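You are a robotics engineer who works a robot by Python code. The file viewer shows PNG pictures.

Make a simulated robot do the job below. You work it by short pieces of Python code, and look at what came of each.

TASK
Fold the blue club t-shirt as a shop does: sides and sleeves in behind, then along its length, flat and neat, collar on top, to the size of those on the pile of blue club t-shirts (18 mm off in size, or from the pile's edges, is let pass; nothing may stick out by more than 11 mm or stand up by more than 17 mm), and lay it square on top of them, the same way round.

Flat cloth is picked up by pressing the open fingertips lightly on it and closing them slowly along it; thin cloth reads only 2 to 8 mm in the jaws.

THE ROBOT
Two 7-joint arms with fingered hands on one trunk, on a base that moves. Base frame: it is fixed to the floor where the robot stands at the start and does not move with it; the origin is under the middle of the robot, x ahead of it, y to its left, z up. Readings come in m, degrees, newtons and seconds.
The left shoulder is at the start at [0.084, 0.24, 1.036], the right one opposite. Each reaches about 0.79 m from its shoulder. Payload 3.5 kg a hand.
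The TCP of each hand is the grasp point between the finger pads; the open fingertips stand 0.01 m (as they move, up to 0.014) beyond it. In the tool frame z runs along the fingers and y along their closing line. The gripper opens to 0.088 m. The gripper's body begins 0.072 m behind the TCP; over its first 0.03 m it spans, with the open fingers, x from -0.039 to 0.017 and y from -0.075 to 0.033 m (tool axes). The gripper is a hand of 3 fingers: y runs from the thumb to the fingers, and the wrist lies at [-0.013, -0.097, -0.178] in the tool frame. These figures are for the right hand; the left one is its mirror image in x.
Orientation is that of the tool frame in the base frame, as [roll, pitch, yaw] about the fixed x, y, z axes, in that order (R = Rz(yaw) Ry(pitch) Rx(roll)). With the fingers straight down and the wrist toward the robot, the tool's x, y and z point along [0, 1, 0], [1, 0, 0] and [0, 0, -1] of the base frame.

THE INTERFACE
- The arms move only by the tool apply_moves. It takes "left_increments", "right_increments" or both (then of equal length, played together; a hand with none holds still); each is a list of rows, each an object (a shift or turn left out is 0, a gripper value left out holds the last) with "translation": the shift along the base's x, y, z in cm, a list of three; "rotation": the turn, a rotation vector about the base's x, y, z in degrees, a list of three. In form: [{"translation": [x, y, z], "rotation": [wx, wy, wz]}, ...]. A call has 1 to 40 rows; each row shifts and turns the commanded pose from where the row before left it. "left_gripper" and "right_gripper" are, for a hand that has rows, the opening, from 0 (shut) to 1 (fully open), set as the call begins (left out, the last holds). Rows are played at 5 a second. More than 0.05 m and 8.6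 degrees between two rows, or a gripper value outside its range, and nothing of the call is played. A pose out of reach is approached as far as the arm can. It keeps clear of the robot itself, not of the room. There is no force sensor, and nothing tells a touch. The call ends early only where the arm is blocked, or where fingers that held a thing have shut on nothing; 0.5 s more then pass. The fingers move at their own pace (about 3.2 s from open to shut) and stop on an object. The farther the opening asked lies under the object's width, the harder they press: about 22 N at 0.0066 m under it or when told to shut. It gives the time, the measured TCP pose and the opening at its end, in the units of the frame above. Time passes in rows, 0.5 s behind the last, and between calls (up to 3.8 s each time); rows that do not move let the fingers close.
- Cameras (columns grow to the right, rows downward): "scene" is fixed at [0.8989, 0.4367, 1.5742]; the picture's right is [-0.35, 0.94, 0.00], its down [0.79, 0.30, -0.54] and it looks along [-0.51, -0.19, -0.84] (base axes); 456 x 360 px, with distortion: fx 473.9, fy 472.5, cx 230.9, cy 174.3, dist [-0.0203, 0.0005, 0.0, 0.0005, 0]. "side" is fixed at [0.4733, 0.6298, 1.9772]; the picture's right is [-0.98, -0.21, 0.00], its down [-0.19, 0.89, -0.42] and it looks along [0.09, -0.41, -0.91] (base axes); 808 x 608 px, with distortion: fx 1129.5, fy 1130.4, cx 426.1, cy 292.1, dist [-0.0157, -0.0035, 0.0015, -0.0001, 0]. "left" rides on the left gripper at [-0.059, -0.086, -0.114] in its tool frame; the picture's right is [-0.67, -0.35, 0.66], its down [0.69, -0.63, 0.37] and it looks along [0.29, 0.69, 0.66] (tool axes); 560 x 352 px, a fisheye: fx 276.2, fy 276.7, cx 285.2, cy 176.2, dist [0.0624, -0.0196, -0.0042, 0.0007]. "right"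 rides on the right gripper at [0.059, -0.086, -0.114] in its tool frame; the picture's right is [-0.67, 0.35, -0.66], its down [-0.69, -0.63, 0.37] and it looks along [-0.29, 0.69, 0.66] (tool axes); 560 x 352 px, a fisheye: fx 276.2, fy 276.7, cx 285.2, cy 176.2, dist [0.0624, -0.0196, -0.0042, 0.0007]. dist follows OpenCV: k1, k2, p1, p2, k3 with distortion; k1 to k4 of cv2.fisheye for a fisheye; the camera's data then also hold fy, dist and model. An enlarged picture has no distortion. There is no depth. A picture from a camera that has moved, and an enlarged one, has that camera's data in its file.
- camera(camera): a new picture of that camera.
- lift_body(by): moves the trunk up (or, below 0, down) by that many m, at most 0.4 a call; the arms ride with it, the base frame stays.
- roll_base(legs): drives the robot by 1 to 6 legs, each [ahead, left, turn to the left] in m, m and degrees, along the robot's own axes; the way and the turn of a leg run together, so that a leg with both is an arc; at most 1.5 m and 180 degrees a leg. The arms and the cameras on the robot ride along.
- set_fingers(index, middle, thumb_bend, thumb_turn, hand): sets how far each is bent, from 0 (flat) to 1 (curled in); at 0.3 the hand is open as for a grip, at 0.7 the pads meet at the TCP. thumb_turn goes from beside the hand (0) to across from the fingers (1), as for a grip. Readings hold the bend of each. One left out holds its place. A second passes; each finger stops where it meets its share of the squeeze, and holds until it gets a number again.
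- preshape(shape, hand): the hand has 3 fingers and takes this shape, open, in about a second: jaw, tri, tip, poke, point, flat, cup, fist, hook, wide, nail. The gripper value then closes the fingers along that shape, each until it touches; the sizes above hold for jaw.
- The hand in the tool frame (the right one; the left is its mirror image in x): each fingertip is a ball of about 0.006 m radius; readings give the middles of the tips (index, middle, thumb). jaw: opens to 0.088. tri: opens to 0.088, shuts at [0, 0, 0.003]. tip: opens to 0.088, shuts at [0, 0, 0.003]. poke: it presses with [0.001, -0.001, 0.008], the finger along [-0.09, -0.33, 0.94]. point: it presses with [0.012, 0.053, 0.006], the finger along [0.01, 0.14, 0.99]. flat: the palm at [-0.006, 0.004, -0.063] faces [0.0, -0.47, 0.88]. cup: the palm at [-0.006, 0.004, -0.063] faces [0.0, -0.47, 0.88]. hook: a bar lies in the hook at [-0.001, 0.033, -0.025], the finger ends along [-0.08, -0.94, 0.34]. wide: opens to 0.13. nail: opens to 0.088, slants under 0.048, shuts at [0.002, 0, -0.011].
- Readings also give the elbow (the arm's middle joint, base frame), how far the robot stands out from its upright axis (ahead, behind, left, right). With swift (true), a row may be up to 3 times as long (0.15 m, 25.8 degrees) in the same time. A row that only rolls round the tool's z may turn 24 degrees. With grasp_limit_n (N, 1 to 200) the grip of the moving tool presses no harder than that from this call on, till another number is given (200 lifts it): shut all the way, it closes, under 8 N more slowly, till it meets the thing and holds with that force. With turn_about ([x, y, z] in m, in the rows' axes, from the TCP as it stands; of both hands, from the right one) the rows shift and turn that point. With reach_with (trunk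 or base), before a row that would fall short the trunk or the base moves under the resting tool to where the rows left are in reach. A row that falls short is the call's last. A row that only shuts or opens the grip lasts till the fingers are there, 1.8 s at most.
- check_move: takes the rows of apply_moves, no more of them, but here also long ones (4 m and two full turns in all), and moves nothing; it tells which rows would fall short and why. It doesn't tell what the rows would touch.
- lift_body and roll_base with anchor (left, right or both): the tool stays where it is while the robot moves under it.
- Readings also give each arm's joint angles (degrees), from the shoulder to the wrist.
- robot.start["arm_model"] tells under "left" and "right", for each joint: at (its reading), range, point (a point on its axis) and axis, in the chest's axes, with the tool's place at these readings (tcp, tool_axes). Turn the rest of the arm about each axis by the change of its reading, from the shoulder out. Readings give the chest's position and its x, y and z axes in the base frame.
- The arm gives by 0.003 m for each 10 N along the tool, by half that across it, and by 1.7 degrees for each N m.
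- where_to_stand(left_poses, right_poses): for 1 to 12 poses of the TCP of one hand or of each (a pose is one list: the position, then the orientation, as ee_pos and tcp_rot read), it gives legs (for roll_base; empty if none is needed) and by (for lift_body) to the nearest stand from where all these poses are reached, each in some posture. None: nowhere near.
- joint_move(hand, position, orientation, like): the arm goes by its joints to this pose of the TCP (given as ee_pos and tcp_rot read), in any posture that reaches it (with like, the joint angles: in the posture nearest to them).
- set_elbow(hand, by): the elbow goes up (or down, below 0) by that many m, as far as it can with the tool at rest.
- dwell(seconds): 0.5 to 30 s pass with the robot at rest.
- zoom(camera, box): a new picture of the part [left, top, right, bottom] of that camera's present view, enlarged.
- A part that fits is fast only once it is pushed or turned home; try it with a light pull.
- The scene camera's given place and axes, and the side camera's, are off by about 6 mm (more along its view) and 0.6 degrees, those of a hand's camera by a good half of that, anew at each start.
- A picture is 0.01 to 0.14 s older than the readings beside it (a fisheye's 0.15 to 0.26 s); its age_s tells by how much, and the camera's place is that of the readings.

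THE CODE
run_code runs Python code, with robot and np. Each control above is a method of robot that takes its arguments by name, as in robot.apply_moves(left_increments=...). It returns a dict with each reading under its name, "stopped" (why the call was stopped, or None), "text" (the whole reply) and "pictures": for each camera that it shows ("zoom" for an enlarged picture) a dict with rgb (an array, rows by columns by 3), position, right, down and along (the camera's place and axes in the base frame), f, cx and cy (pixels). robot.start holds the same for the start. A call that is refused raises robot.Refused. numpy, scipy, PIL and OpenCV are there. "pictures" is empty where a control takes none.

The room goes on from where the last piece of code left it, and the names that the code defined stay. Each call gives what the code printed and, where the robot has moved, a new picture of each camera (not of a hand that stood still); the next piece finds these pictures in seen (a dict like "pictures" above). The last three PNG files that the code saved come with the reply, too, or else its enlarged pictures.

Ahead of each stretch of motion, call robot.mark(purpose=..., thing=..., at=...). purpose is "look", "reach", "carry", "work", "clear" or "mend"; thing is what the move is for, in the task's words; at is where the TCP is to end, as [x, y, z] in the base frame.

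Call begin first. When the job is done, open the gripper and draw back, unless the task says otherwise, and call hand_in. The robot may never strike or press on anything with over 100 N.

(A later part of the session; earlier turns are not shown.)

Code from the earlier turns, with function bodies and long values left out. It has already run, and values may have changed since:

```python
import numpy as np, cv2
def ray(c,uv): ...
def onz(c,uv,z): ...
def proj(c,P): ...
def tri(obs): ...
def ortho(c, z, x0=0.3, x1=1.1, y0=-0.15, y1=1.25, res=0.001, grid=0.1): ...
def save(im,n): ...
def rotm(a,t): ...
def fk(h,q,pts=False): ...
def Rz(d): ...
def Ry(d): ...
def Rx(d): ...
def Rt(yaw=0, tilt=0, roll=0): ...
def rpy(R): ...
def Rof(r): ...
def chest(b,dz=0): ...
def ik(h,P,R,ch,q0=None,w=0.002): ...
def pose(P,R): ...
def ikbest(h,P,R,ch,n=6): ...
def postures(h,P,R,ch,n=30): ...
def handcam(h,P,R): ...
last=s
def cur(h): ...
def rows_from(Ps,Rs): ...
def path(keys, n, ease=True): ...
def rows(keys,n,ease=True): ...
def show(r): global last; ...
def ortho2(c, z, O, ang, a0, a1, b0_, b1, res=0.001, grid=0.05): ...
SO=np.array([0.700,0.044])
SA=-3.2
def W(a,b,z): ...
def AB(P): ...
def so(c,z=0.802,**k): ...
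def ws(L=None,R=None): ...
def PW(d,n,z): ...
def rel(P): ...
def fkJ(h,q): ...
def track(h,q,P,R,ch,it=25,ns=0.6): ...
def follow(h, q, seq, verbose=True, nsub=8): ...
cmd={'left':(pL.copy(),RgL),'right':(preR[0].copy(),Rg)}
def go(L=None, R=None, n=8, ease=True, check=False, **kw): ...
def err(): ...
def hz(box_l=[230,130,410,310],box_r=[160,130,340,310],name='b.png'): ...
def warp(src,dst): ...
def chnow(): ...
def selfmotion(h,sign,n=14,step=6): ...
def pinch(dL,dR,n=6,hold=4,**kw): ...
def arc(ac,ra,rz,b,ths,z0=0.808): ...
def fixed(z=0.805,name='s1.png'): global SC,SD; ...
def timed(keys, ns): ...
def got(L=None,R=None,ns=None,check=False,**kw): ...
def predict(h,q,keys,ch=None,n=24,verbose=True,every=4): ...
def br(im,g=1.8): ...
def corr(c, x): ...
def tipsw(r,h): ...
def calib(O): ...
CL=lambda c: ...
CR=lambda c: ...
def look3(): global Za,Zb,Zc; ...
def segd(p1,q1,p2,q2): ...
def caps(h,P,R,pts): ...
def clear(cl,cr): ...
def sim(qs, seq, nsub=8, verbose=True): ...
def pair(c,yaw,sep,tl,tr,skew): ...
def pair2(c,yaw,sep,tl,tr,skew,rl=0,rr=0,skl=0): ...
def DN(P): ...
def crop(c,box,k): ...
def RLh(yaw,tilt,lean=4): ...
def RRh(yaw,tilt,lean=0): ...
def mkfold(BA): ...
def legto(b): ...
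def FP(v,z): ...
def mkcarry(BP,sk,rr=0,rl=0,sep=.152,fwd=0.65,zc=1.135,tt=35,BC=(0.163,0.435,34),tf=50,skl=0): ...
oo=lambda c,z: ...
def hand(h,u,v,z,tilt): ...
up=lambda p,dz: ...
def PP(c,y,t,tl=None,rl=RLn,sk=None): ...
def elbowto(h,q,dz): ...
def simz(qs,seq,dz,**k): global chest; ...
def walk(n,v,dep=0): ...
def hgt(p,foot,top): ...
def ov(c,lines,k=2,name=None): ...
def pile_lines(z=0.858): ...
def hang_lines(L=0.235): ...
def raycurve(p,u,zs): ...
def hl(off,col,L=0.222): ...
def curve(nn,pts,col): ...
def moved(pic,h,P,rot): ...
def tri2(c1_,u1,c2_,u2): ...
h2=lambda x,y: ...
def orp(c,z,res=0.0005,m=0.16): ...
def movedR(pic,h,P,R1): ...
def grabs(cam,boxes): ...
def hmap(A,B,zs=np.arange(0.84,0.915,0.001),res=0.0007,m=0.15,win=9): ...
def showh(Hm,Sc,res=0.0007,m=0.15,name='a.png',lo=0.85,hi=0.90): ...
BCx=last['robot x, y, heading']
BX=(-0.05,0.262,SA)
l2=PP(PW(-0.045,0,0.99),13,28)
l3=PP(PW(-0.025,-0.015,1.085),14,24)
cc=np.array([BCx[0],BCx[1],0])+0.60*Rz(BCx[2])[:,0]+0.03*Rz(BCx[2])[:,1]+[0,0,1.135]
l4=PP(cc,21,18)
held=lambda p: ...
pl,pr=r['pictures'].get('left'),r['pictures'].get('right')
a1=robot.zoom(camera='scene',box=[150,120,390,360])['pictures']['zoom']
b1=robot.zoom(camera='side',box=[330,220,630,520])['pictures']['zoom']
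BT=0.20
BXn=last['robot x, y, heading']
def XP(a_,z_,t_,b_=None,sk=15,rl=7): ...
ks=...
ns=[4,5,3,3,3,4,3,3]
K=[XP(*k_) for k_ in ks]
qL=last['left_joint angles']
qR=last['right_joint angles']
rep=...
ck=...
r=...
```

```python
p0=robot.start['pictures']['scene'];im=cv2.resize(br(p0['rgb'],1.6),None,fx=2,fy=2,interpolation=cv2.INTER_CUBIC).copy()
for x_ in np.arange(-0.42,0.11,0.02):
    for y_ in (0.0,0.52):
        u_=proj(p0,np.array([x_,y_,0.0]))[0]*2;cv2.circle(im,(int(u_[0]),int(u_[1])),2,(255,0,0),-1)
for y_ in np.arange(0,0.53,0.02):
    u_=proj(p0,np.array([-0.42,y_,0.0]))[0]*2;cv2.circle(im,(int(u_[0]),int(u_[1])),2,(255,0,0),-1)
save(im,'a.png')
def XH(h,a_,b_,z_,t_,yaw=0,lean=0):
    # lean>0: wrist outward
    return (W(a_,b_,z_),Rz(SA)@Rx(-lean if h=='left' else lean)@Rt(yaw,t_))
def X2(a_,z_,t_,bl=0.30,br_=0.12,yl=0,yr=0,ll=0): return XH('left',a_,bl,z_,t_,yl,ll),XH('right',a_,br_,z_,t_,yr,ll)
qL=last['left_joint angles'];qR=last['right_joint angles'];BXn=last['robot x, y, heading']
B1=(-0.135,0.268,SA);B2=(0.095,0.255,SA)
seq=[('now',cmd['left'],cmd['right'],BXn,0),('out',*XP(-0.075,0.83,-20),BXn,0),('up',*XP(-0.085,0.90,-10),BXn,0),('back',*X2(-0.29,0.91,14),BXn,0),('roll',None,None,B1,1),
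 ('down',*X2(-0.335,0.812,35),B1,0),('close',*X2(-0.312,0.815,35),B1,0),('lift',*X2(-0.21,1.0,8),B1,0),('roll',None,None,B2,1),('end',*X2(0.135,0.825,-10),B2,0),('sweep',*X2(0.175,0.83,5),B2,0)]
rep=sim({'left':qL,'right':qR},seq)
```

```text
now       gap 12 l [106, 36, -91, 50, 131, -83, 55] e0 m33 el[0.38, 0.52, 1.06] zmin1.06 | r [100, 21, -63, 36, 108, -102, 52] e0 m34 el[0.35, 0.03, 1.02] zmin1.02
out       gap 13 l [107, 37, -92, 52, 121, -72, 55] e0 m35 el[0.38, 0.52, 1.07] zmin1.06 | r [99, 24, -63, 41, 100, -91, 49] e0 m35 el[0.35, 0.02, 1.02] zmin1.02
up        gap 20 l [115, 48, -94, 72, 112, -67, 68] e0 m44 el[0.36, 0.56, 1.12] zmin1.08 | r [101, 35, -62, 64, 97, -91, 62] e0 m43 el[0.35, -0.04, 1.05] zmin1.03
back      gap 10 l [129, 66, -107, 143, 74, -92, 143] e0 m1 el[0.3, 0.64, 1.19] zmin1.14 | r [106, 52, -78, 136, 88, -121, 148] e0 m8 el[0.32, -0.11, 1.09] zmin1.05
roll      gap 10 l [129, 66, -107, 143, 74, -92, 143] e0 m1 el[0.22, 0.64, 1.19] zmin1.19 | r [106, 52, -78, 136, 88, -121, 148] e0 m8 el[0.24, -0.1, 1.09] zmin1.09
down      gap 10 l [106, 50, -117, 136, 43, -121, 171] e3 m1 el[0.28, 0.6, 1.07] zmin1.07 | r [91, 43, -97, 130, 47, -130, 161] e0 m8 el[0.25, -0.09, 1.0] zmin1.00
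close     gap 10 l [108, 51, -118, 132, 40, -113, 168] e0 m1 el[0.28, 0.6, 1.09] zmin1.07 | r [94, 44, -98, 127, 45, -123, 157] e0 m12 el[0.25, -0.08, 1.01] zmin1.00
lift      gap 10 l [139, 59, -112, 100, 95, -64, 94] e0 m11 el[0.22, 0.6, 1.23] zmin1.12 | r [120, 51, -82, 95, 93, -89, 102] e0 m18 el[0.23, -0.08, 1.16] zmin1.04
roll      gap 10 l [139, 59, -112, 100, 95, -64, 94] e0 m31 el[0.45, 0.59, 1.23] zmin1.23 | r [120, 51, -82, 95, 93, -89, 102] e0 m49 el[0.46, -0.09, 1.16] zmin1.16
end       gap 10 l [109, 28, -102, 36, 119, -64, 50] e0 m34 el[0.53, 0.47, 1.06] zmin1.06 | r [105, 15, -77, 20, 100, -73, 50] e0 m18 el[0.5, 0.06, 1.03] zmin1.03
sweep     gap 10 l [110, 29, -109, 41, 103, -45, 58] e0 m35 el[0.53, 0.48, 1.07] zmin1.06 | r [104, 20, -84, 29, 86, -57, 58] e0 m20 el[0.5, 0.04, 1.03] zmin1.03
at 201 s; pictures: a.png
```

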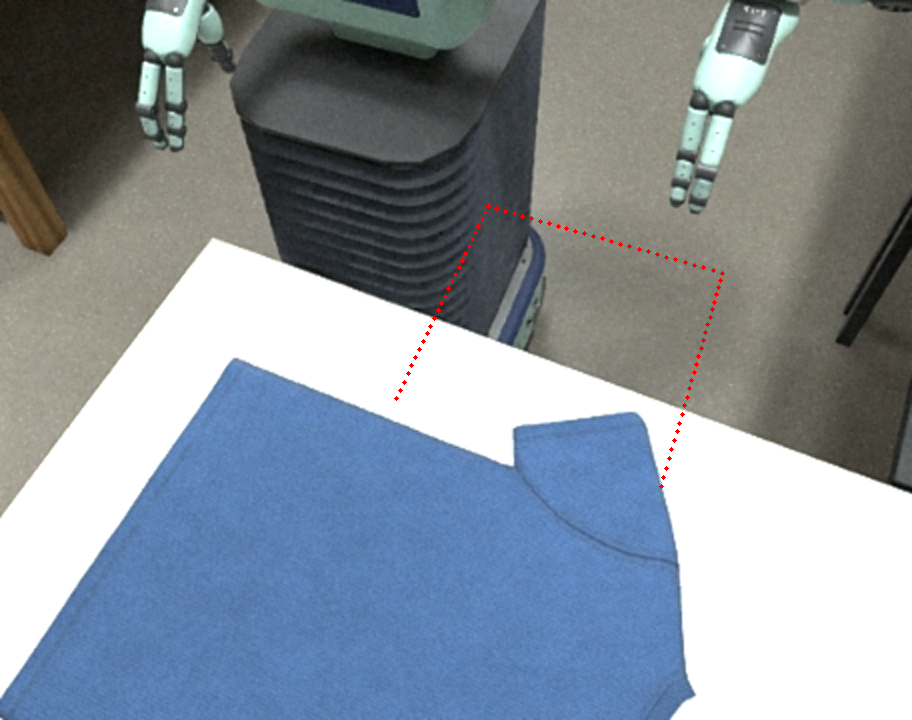

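```python
B1=(-0.21,0.272,SA);B2=(0.105,0.255,SA)
def X2(a_,z_,t_,bl=0.30,br_=0.12,yl=-6,yr=8,ll=0): return XH('left',a_,bl,z_,t_,yl,ll),XH('right',a_,br_,z_,t_,yr,ll)
kk=[XP(-0.102,0.824,-28),XP(-0.078,0.832,-18),XP(-0.082,0.875,-6),X2(-0.14,0.92,12)]
seq=[('now',cmd['left'],cmd['right'],BXn,0)]+[('k',*k_,BXn,0) for k_ in kk[1:]]+[('roll',None,None,B1,1),('over',*X2(-0.345,0.87,22),B1,0),
 ('down',*X2(-0.335,0.812,32),B1,0),('close',*X2(-0.312,0.815,32),B1,0),('lift',*X2(-0.25,0.98,8),B1,0),('roll',None,None,B2,1),('end',*X2(0.135,0.825,-10),B2,0),('sweep',*X2(0.175,0.83,5),B2,0)]
rep=sim({'left':qL,'right':qR},seq)
if all(i[h]['e']<6 and i[h]['m']>6 for _,i,_,_ in rep[:6] for h in i):
    robot.mark(purpose='mend',thing='hem of the blue club t-shirt, to open the length fold',at=W(-0.335,0.21,0.812).tolist())
    r=got(L=[k_[0] for k_ in kk],R=[k_[1] for k_ in kk],ns=[5,4,3,5],left_gripper=0.45,right_gripper=0.45)
    if r['stopped'] is None:
        r=robot.roll_base(legs=[legto(B1)]);show(r)
        for h in cmd: cmd[h]=cur(h)
        k_=X2(-0.35,0.88,18);r=go(L=[k_[0]],R=[k_[1]],n=5);fixed(0.812)
```

```text
now       gap 12 l [106, 36, -91, 50, 131, -83, 55] e0 m33 el[0.38, 0.52, 1.06] zmin1.06 | r [100, 21, -63, 36, 108, -102, 52] e0 m34 el[0.35, 0.03, 1.02] zmin1.02
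k         gap 13 l [107, 40, -93, 58, 118, -69, 58] e0 m35 el[0.37, 0.53, 1.08] zmin1.07 | r [98, 27, -63, 48, 98, -90, 53] e0 m36 el[0.35, 0.0, 1.02] zmin1.02
k         gap 22 l [113, 49, -96, 76, 102, -60, 72] e0 m48 el[0.36, 0.57, 1.11] zmin1.08 | r [97, 37, -63, 69, 90, -85, 63] e0 m49 el[0.34, -0.05, 1.03] zmin1.02
k         gap 29 l [120, 63, -101, 109, 72, -64, 102] e0 m35 el[0.32, 0.63, 1.16] zmin1.12 | r [96, 49, -65, 104, 72, -91, 97] e0 m40 el[0.32, -0.11, 1.05] zmin1.04
roll      gap 37 l [120, 63, -101, 109, 72, -64, 102] e0 m35 el[0.17, 0.64, 1.16] zmin1.16 | r [96, 49, -65, 104, 72, -91, 97] e0 m40 el[0.17, -0.1, 1.05] zmin1.05
over      gap 38 l [111, 64, -102, 126, 48, -79, 129] e0 m18 el[0.17, 0.66, 1.12] zmin1.12 | r [86, 52, -69, 122, 53, -97, 115] e0 m22 el[0.15, -0.12, 1.01] zmin1.01
down      gap 42 l [99, 58, -104, 123, 26, -87, 141] e0 m18 el[0.19, 0.65, 1.06] zmin1.06 | r [77, 49, -76, 118, 27, -92, 120] e0 m22 el[0.14, -0.12, 0.96] zmin0.96
close     gap 44 l [100, 58, -105, 118, 26, -82, 139] e0 m22 el[0.19, 0.64, 1.06] zmin1.06 | r [79, 48, -76, 114, 27, -87, 118] e0 m26 el[0.15, -0.12, 0.96] zmin0.96
lift      gap 36 l [129, 58, -105, 92, 93, -60, 81] e0 m27 el[0.17, 0.61, 1.19] zmin1.09 | r [106, 48, -67, 87, 86, -87, 84] e0 m31 el[0.18, -0.08, 1.1] zmin0.98
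roll      gap 36 l [129, 58, -105, 92, 93, -60, 81] e0 m41 el[0.48, 0.59, 1.19] zmin1.19 | r [106, 48, -67, 87, 86, -87, 84] e0 m57 el[0.49, -0.09, 1.1] zmin1.10
end       gap 27 l [108, 32, -99, 43, 116, -63, 47] e0 m41 el[0.54, 0.49, 1.07] zmin1.07 | r [100, 22, -67, 34, 92, -76, 49] e0 m32 el[0.51, 0.02, 1.03] zmin1.03
sweep     gap 28 l [108, 34, -104, 47, 99, -44, 53] e0 m42 el[0.54, 0.5, 1.07] zmin1.07 | r [99, 25, -71, 40, 78, -59, 52] e0 m33 el[0.51, 0.01, 1.02] zmin1.02
t 205.3 stopped None
left [0.577, 0.3512, 0.9209] [167.9, 0.1, 80.8] w 0.0397 bend [0.52, 0.52, 0.51, 1.0] q [120.6, 64.1, -100.3, 110.3, 71.9, -65.1, 102.2] el [0.319, 0.631, 1.158]
right [0.566, 0.1718, 0.9198] [168.0, 0.1, 95.0] w 0.0393 bend [0.52, 0.52, 0.52, 1.0] q [95.9, 49.6, -64.5, 105.1, 72.9, -92.4, 98.4] el [0.319, -0.115, 1.048]
base [-0.0578, 0.261, -3.4] chest [0.0041, 0.2583, 1.0409] trunk [-0.127, 0.328]
  left ab [-0.14    0.2999  0.9209] meas-cmd mm [ 0.  -0.1  0.9] rot [-0.1 -0.1  0. ] tips z [0.9228 0.9236 0.9138]
  right ab [-0.1409  0.1201  0.9198] meas-cmd mm [-0.9  0.2 -0.2] rot [-0.1 -0.   0.2] tips z [0.9208 0.922  0.9113]
t 207.3 stopped None
left [0.4235, 0.3635, 0.9202] [167.9, 0.1, 81.0] w 0.0397 bend [0.52, 0.52, 0.51, 1.0] q [120.6, 64.1, -100.3, 110.2, 71.8, -65.1, 102.2] el [0.164, 0.643, 1.158]
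right [0.4136, 0.1842, 0.9198] [168.0, 0.1, 95.1] w 0.0393 bend [0.52, 0.52, 0.52, 1.0] q [95.9, 49.5, -64.5, 104.9, 72.9, -92.4, 98.3] el [0.167, -0.103, 1.048]
base [-0.2098, 0.27, -3.1] chest [-0.1491, 0.2687, 1.0409] trunk [-0.127, 0.327]
t 208.9 stopped None
left [0.3672, 0.3627, 0.8809] [162.1, 0.2, 80.9] w 0.0397 bend [0.52, 0.52, 0.51, 1.0] q [114.1, 66.1, -100.6, 126.6, 55.6, -76.9, 123.5] el [0.164, 0.659, 1.133]
right [0.357, 0.1835, 0.8807] [161.8, 0.0, 94.7] w 0.0393 bend [0.52, 0.52, 0.52, 1.0] q [88.8, 51.9, -67.5, 121.8, 61.2, -100.0, 114.4] el [0.155, -0.124, 1.018]
base [-0.2097, 0.27, -3.1] chest [-0.1495, 0.2687, 1.041] trunk [-0.127, 0.327]
  left ab [-0.3501  0.2996  0.8809] meas-cmd mm [-0.1 -0.4  0.9] rot [-0.2  0.1  0.1] tips z [0.8854 0.8861 0.8713]
  right ab [-0.3503  0.1201  0.8807] meas-cmd mm [-0.2  0.1  0.7] rot [ 0.  -0.2 -0.1] tips z [0.8846 0.8857 0.8697]
at 209 s; pictures: scene, right, left, side, s1.png
```

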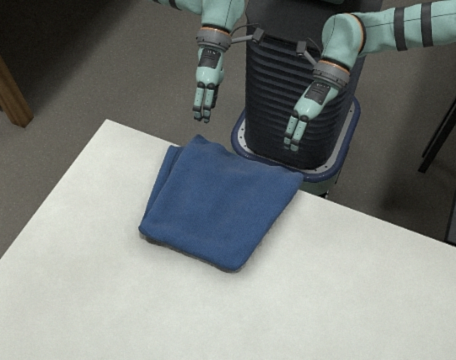

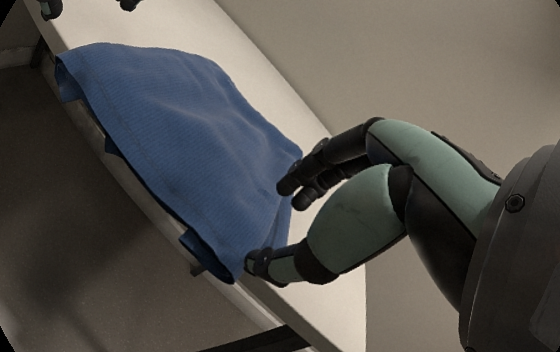

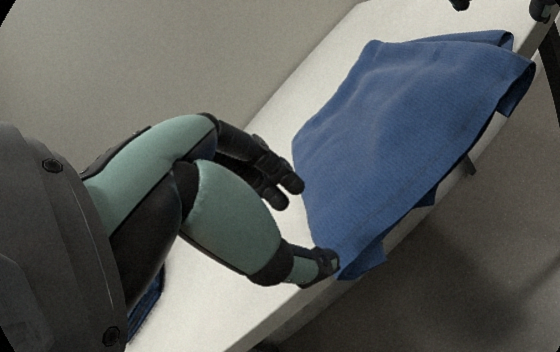

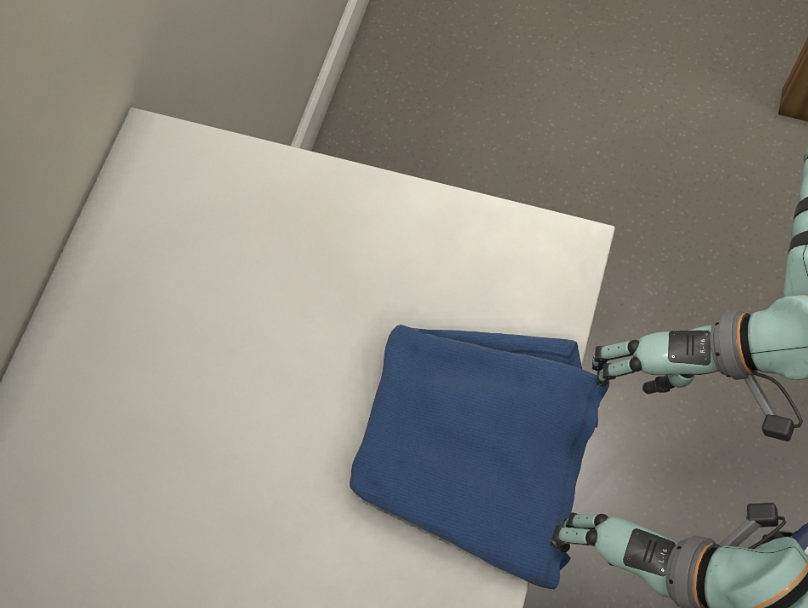

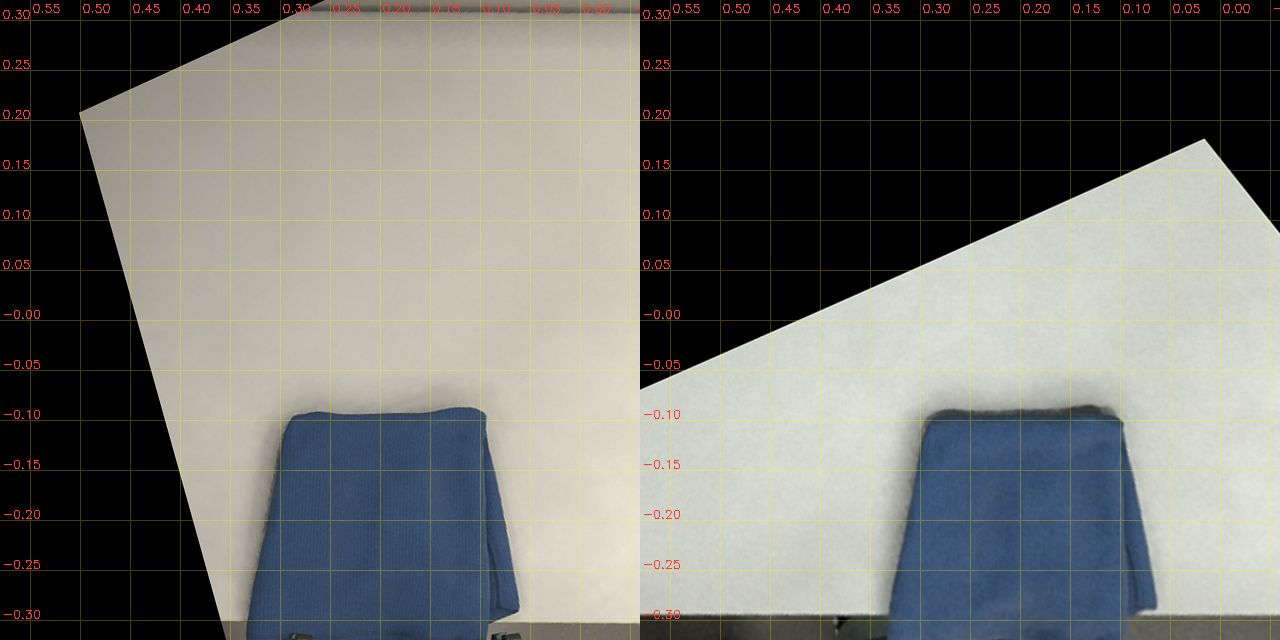

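```python
A_=CL(robot.zoom(camera='left',box=[300,20,560,290])['pictures']['zoom']);B_=CR(robot.zoom(camera='right',box=[40,30,300,300])['pictures']['zoom'])
ov(A_,[],name='a.png');ov(B_,[],name='b.png')
def ox(c,z,a0=-0.37,a1=-0.05,b0_=0.04,b1=0.36,res=0.0005,g=0.02): return br(ortho2(c,z,SO,SA,a0,a1,b0_,b1,res,g),1.7)
save(np.hstack([ox(A_,0.815),ox(B_,0.815)]),'c.png');print(A_['rgb'].shape)
```

```text
(560, 560, 3)
at 209 s; pictures: a.png, b.png, c.png
```

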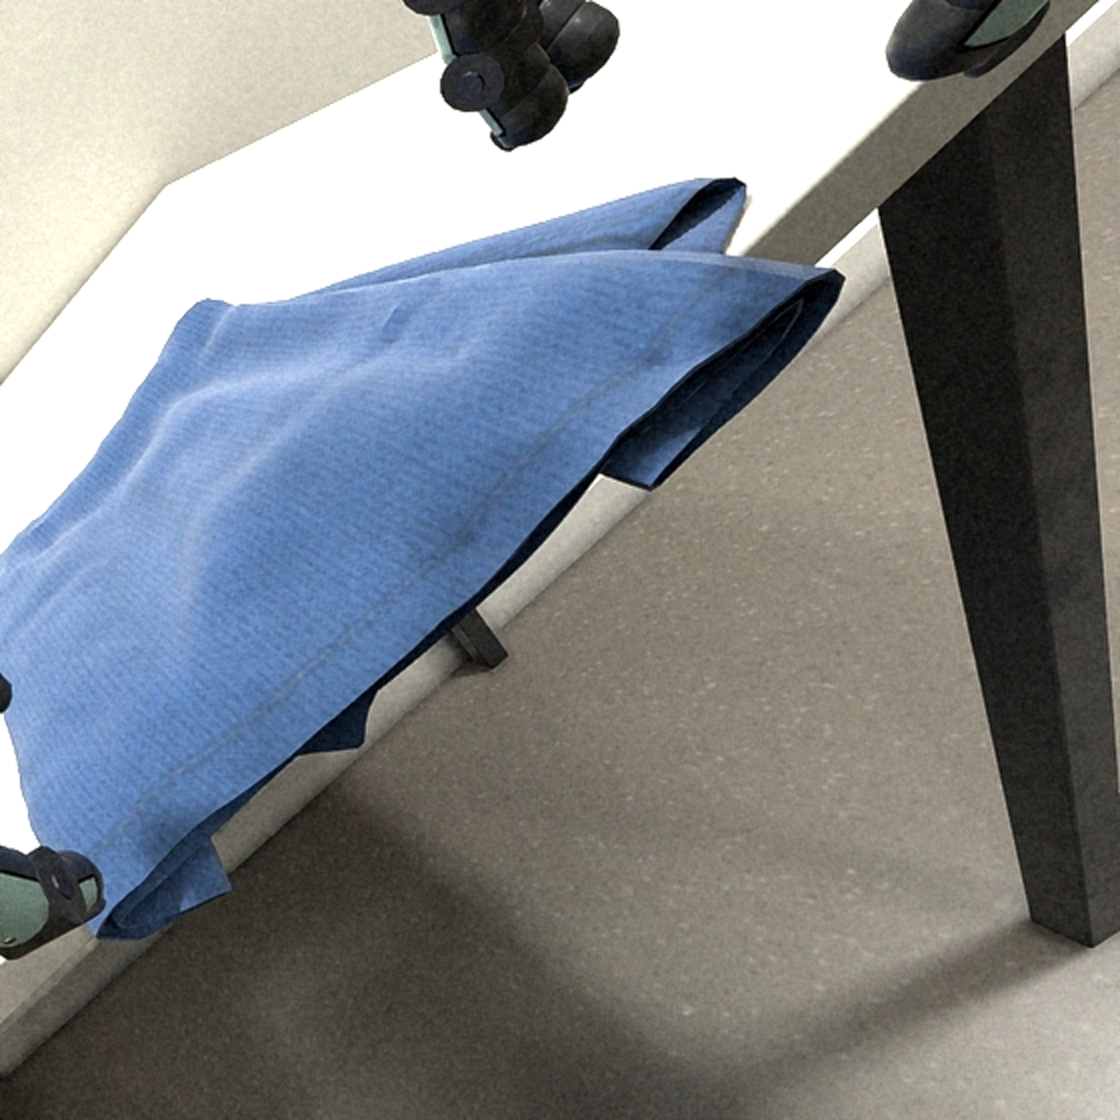

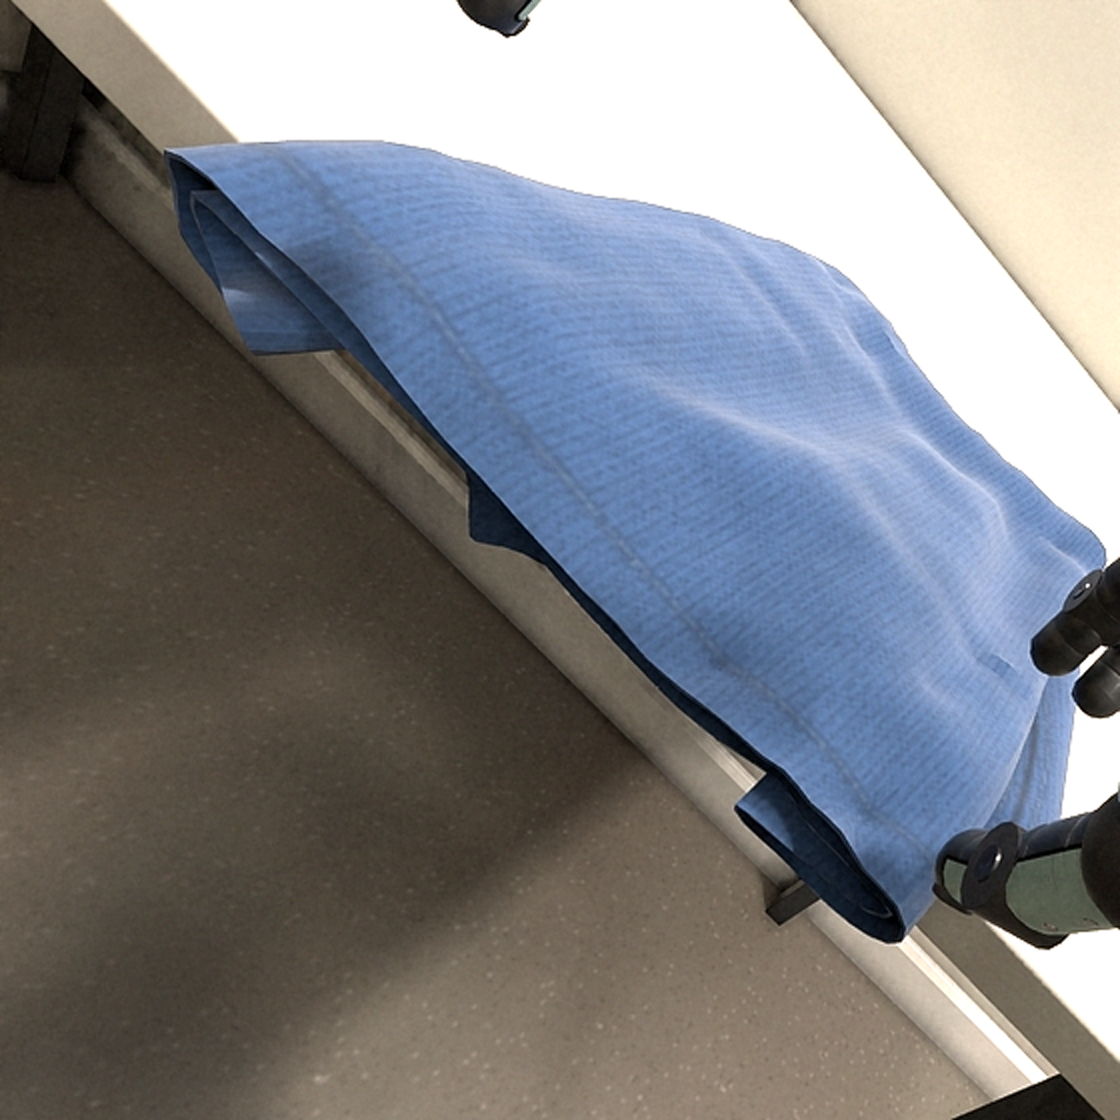

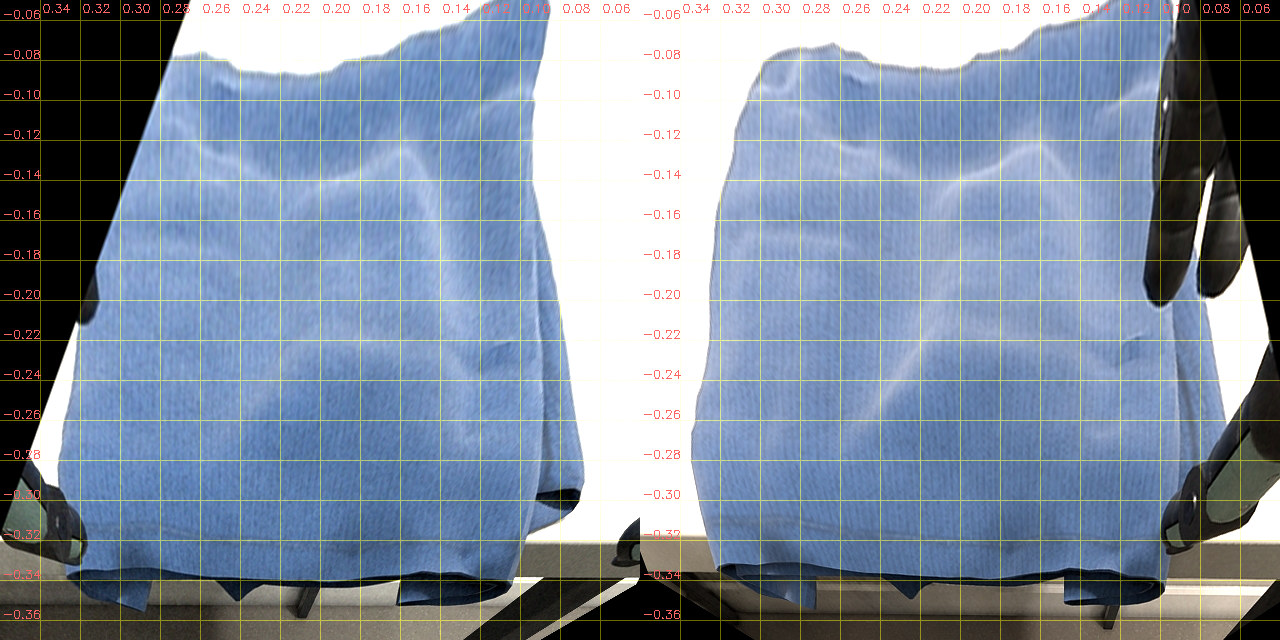

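```python
def triW(c1_,u1,c2_,u2):
    P_,e_=tri([(c1_,np.array([u1],float)),(c2_,np.array([u2],float))]);return np.round(AB(P_)[0],4),round(1000*sum(e_),1)
for nm,u1,u2 in [('R corner',(843,277),(900,938)),('R flap',(650,488),(736,806)),('L corner',(98,937),(165,152)),('L flap',(231,889),(254,355)),('collar',(362,745),(470,540)),('R flap root',(600,474),(768,773)),('L flap root',(210,838),(343,350))]:
    print(nm,triW(A_,h2(*u1),B_,h2(*u2)))
print(AB(onz(A_,np.array([h2(750,256),h2(915,85)]),0.8)),AB(onz(B_,np.array([h2(240,140),h2(95,0),h2(940,900),h2(1115,1075)]),0.8)))
```

```text
R corner (array([-0.3342,  0.0932,  0.8023]), 1.2)
R flap (array([-0.3319,  0.1459,  0.7917]), 1.8)
L corner (array([-0.328 ,  0.331 ,  0.8055]), 3.2)
L flap (array([-0.3324,  0.2936,  0.7868]), 2.0)
collar (array([-0.325 ,  0.2375,  0.7849]), 1.6)
R flap root (array([-0.3209,  0.1462,  0.7953]), 2.6)
L flap root (array([-0.3199,  0.2877,  0.7939]), 2.0)
[[-0.3086  0.0818  0.8   ]
 [-0.3056  0.0312  0.8   ]] [[-0.301   0.345   0.8   ]
 [-0.3031  0.3833  0.8   ]
 [-0.3119  0.0865  0.8   ]
 [-0.311   0.0086  0.8   ]]
at 209 s; pictures: none, as the robot has not moved
```

```python
def X3(aL,aR,zL,zR,t_,bl=0.310,br_=0.110,yl=-6,yr=8): return XH('left',aL,bl,zL,t_,yl),XH('right',aR,br_,zR,t_,yr)
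pre=X3(-0.335,-0.337,0.804,0.807,50);mid_=X3(-0.352,-0.353,0.835,0.836,38)
qL=last['left_joint angles'];qR=last['right_joint angles'];B1n=last['robot x, y, heading']
seq=[('now',cmd['left'],cmd['right'],B1n,0),('mid',*mid_,B1n,0),('pre',*pre,B1n,0),('in',*X3(-0.305,-0.31,0.805,0.808,50),B1n,0),('lift',*X3(-0.25,-0.25,0.98,0.98,8),B1n,0)]
rep=sim({'left':qL,'right':qR},seq)
if all(i[h]['e']<6 and i[h]['m']>6 for _,i,_,_ in rep for h in i):
    r=got(L=[mid_[0],pre[0]],R=[mid_[1],pre[1]],ns=[4,4],left_gripper=0.55,right_gripper=0.55)
    print(AB(tipsw(r,'left')),AB(tipsw(r,'right')))
    A_=CL(robot.zoom(camera='left',box=[270,130,450,310])['pictures']['zoom']);B_=CR(robot.zoom(camera='right',box=[120,130,300,310])['pictures']['zoom'])
    save(br(np.hstack([A_['rgb'],B_['rgb']]),2.2),'b.png')
    i1=CL(robot.zoom(camera='left',box=[420,0,560,140])['pictures']['zoom']);i2=CR(robot.zoom(camera='right',box=[30,0,170,140])['pictures']['zoom']);save(np.hstack([br(i1['rgb'],2.2),br(i2['rgb'],2.2)]),'c.png')
```

```text
now       gap 40 l [114, 65, -101, 126, 55, -76, 123] e0 m18 el[0.17, 0.66, 1.13] zmin1.13 | r [88, 52, -68, 121, 61, -99, 113] e0 m23 el[0.16, -0.12, 1.02] zmin1.02
mid       gap 43 l [97, 62, -104, 129, 22, -94, 144] e0 m14 el[0.18, 0.67, 1.06] zmin1.06 | r [76, 51, -76, 125, 22, -99, 124] e0 m18 el[0.13, -0.14, 0.96] zmin0.96
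pre       gap 65 l [88, 56, -106, 120, 5, -101, 153] e0 m16 el[0.18, 0.65, 1.01] zmin1.01 | r [71, 48, -83, 117, 0, -96, 132] e0 m19 el[0.13, -0.13, 0.93] zmin0.93
in        gap 66 l [90, 55, -106, 114, 4, -95, 153] e0 m19 el[0.19, 0.64, 1.01] zmin1.01 | r [74, 47, -83, 112, 0, -91, 132] e0 m27 el[0.13, -0.12, 0.94] zmin0.93
lift      gap 56 l [133, 58, -110, 92, 94, -55, 80] e0 m24 el[0.16, 0.61, 1.2] zmin1.05 | r [109, 50, -72, 88, 87, -84, 84] e0 m29 el[0.17, -0.09, 1.11] zmin0.96
t 210.8 stopped None
left [0.3824, 0.372, 0.8041] [130.2, -0.1, 81.0] w 0.0465 bend [0.49, 0.48, 0.5, 1.0] q [87.5, 56.9, -104.9, 121.0, 5.2, -102.0, 152.5] el [0.177, 0.655, 1.006]
right [0.3688, 0.1727, 0.8071] [129.8, 0.1, 95.0] w 0.0481 bend [0.48, 0.49, 0.48, 1.0] q [71.2, 47.8, -82.5, 117.9, -0.7, -96.5, 131.5] el [0.123, -0.131, 0.926]
base [-0.2097, 0.27, -3.1] chest [-0.1495, 0.2686, 1.0414] trunk [-0.127, 0.327]
  left ab [-0.3354  0.3098  0.8041] meas-cmd mm [-0.4 -0.2  0.1] rot [0.1 0.2 0.2] tips z [0.8244 0.8245 0.7792]
  right ab [-0.3379  0.11    0.8071] meas-cmd mm [-0.9  0.1  0.1] rot [-0.1 -0.2  0.2] tips z [0.8275 0.8288 0.7812]
[[-0.3147  0.3027  0.8244]
 [-0.313   0.3162  0.8245]
 [-0.3548  0.3121  0.7792]] [[-0.3156  0.1181  0.8275]
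 [-0.3152  0.1038  0.8288]
 [-0.3557  0.1076  0.7812]]
at 211 s; pictures: scene, right, left, side, b.png, c.png
```

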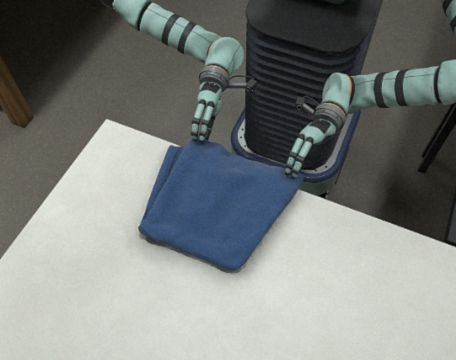

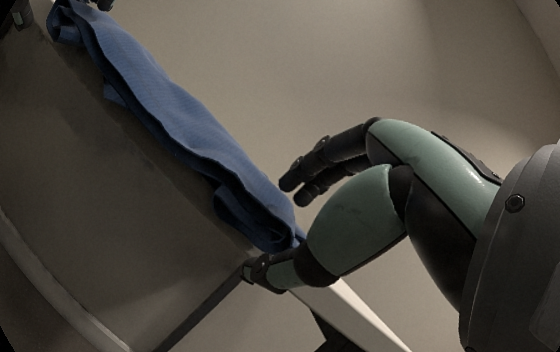

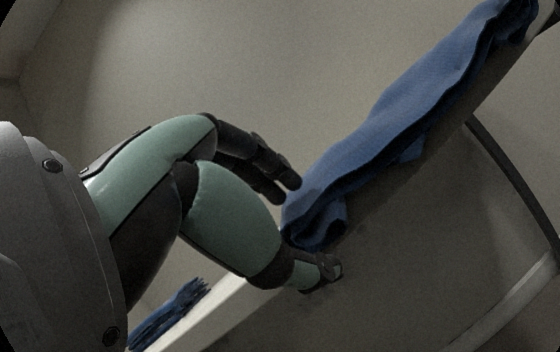

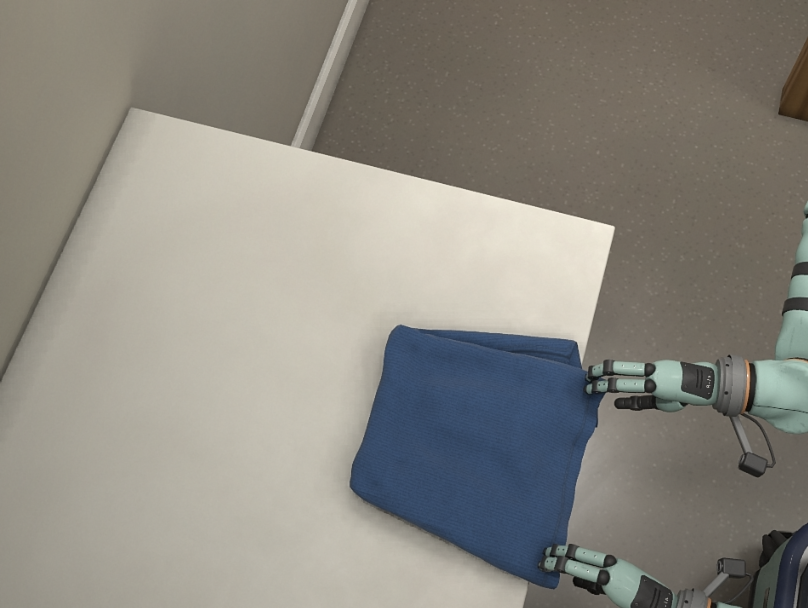

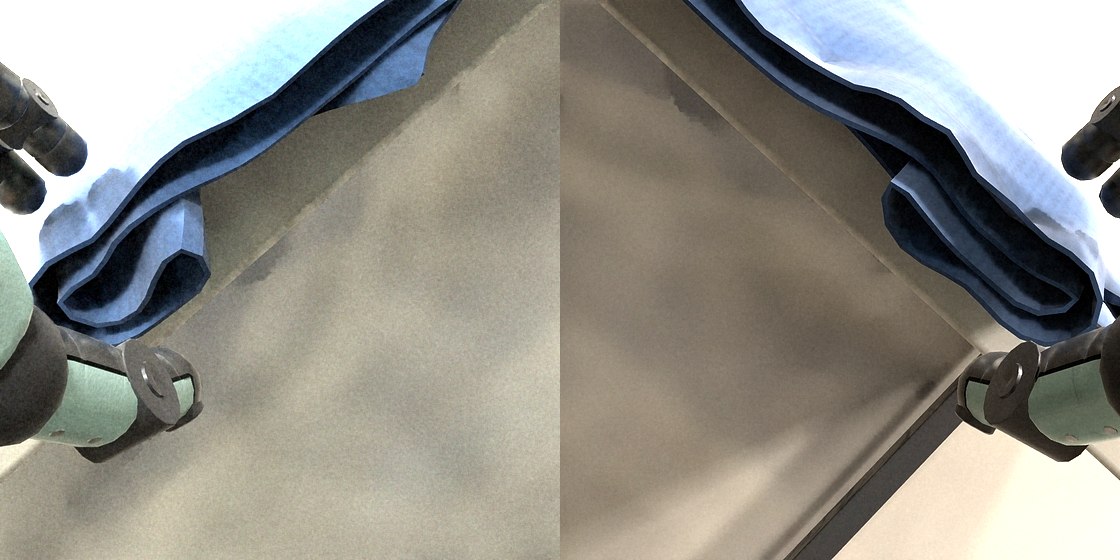

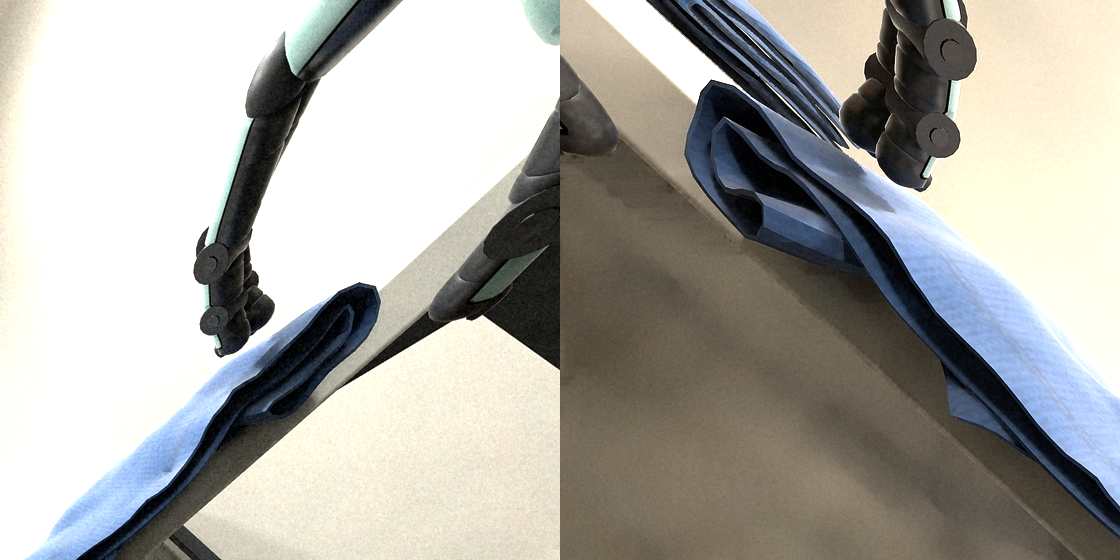

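```python
k0=X3(-0.322,-0.324,0.801,0.806,50,bl=0.311,br_=0.111);k1=X3(-0.301,-0.305,0.801,0.806,50,bl=0.311,br_=0.111)
r=got(L=[k0[0],k1[0]],R=[k0[1],k1[1]],ns=[2,2])
if r['stopped'] is None:
    k2=X3(-0.313,-0.316,0.812,0.816,48,bl=0.311,br_=0.111);k3=X3(-0.303,-0.306,0.852,0.854,42,bl=0.311,br_=0.111)
    r=got(L=[k2[0],k2[0],k3[0]],R=[k2[1],k2[1],k3[1]],ns=[6,5,4],left_gripper=0.0,right_gripper=0.0,grasp_limit_n=14)
if r['stopped']:
    for h in cmd: cmd[h]=cur(h)
print(r['left_fingertips'],r['right_fingertips'])
def look4(g=1.7):
    global A_,B_,i1,i2
    A_=CL(robot.zoom(camera='left',box=[250,150,450,350])['pictures']['zoom']);B_=CR(robot.zoom(camera='right',box=[120,150,320,350])['pictures']['zoom'])
    save(br(np.hstack([A_['rgb'],B_['rgb']]),g),'b.png')
    i1=CL(robot.zoom(camera='left',box=[420,0,560,140])['pictures']['zoom']);i2=CR(robot.zoom(camera='right',box=[10,0,170,160])['pictures']['zoom']);save(np.hstack([br(i1['rgb'],g),br(i2['rgb'],g)]),'c.png')
look4()
```

```text
t 212.7 stopped None
left [0.4165, 0.3714, 0.8016] [130.2, 0.0, 80.9] w 0.0465 bend [0.49, 0.48, 0.5, 1.0] q [89.3, 55.7, -104.8, 114.1, 3.6, -94.5, 151.6] el [0.183, 0.647, 1.011]
right [0.4014, 0.1721, 0.8056] [129.8, 0.1, 95.0] w 0.0481 bend [0.48, 0.49, 0.48, 1.0] q [74.4, 47.0, -83.3, 111.5, -0.9, -90.7, 131.9] el [0.134, -0.123, 0.936]
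base [-0.2097, 0.27, -3.1] chest [-0.1495, 0.2686, 1.0409] trunk [-0.127, 0.327]
  left ab [-0.3013  0.3111  0.8016] meas-cmd mm [-0.3  0.1  0.6] rot [0.  0.2 0.1] tips z [0.8219 0.8219 0.7767]
  right ab [-0.3053  0.1112  0.8056] meas-cmd mm [-0.3  0.2 -0.4] rot [-0.1 -0.2  0.2] tips z [0.826  0.8273 0.7797]
t 216.2 stopped None
left [0.4147, 0.3713, 0.8522] [138.2, 0.0, 80.9] w 0.0 bend [0.7, 0.71, 0.7, 1.0] q [100.1, 61.8, -103.8, 121.6, 18.1, -87.1, 142.8] el [0.178, 0.658, 1.067]
right [0.4004, 0.1723, 0.8533] [138.0, 0.2, 94.7] w 0.0 bend [0.69, 0.71, 0.7, 1.0] q [80.7, 51.0, -77.2, 118.2, 18.6, -91.3, 123.0] el [0.142, -0.131, 0.974]
base [-0.2097, 0.27, -3.1] chest [-0.1489, 0.2685, 1.0399] trunk [-0.127, 0.327]
  left ab [-0.3031  0.3109  0.8522] meas-cmd mm [-0.1 -0.1  0.2] rot [0.  0.2 0.1] tips z [0.8514 0.8489 0.8432]
  right ab [-0.3063  0.1114  0.8533] meas-cmd mm [-0.3  0.4 -0.7] rot [-0.2 -0.  -0.1] tips z [0.8524 0.8526 0.845 ]
[[-0.0052, 0.002, 0.0029], [0.0076, 0.0011, 0.0054], [-0.0006, -0.0092, 0.0039]] [[0.0051, 0.0033, 0.0042], [-0.0103, 0.0038, 0.0044], [-0.0019, -0.0097, 0.0025]]
at 216 s; pictures: scene, right, left, side, b.png, c.png
```

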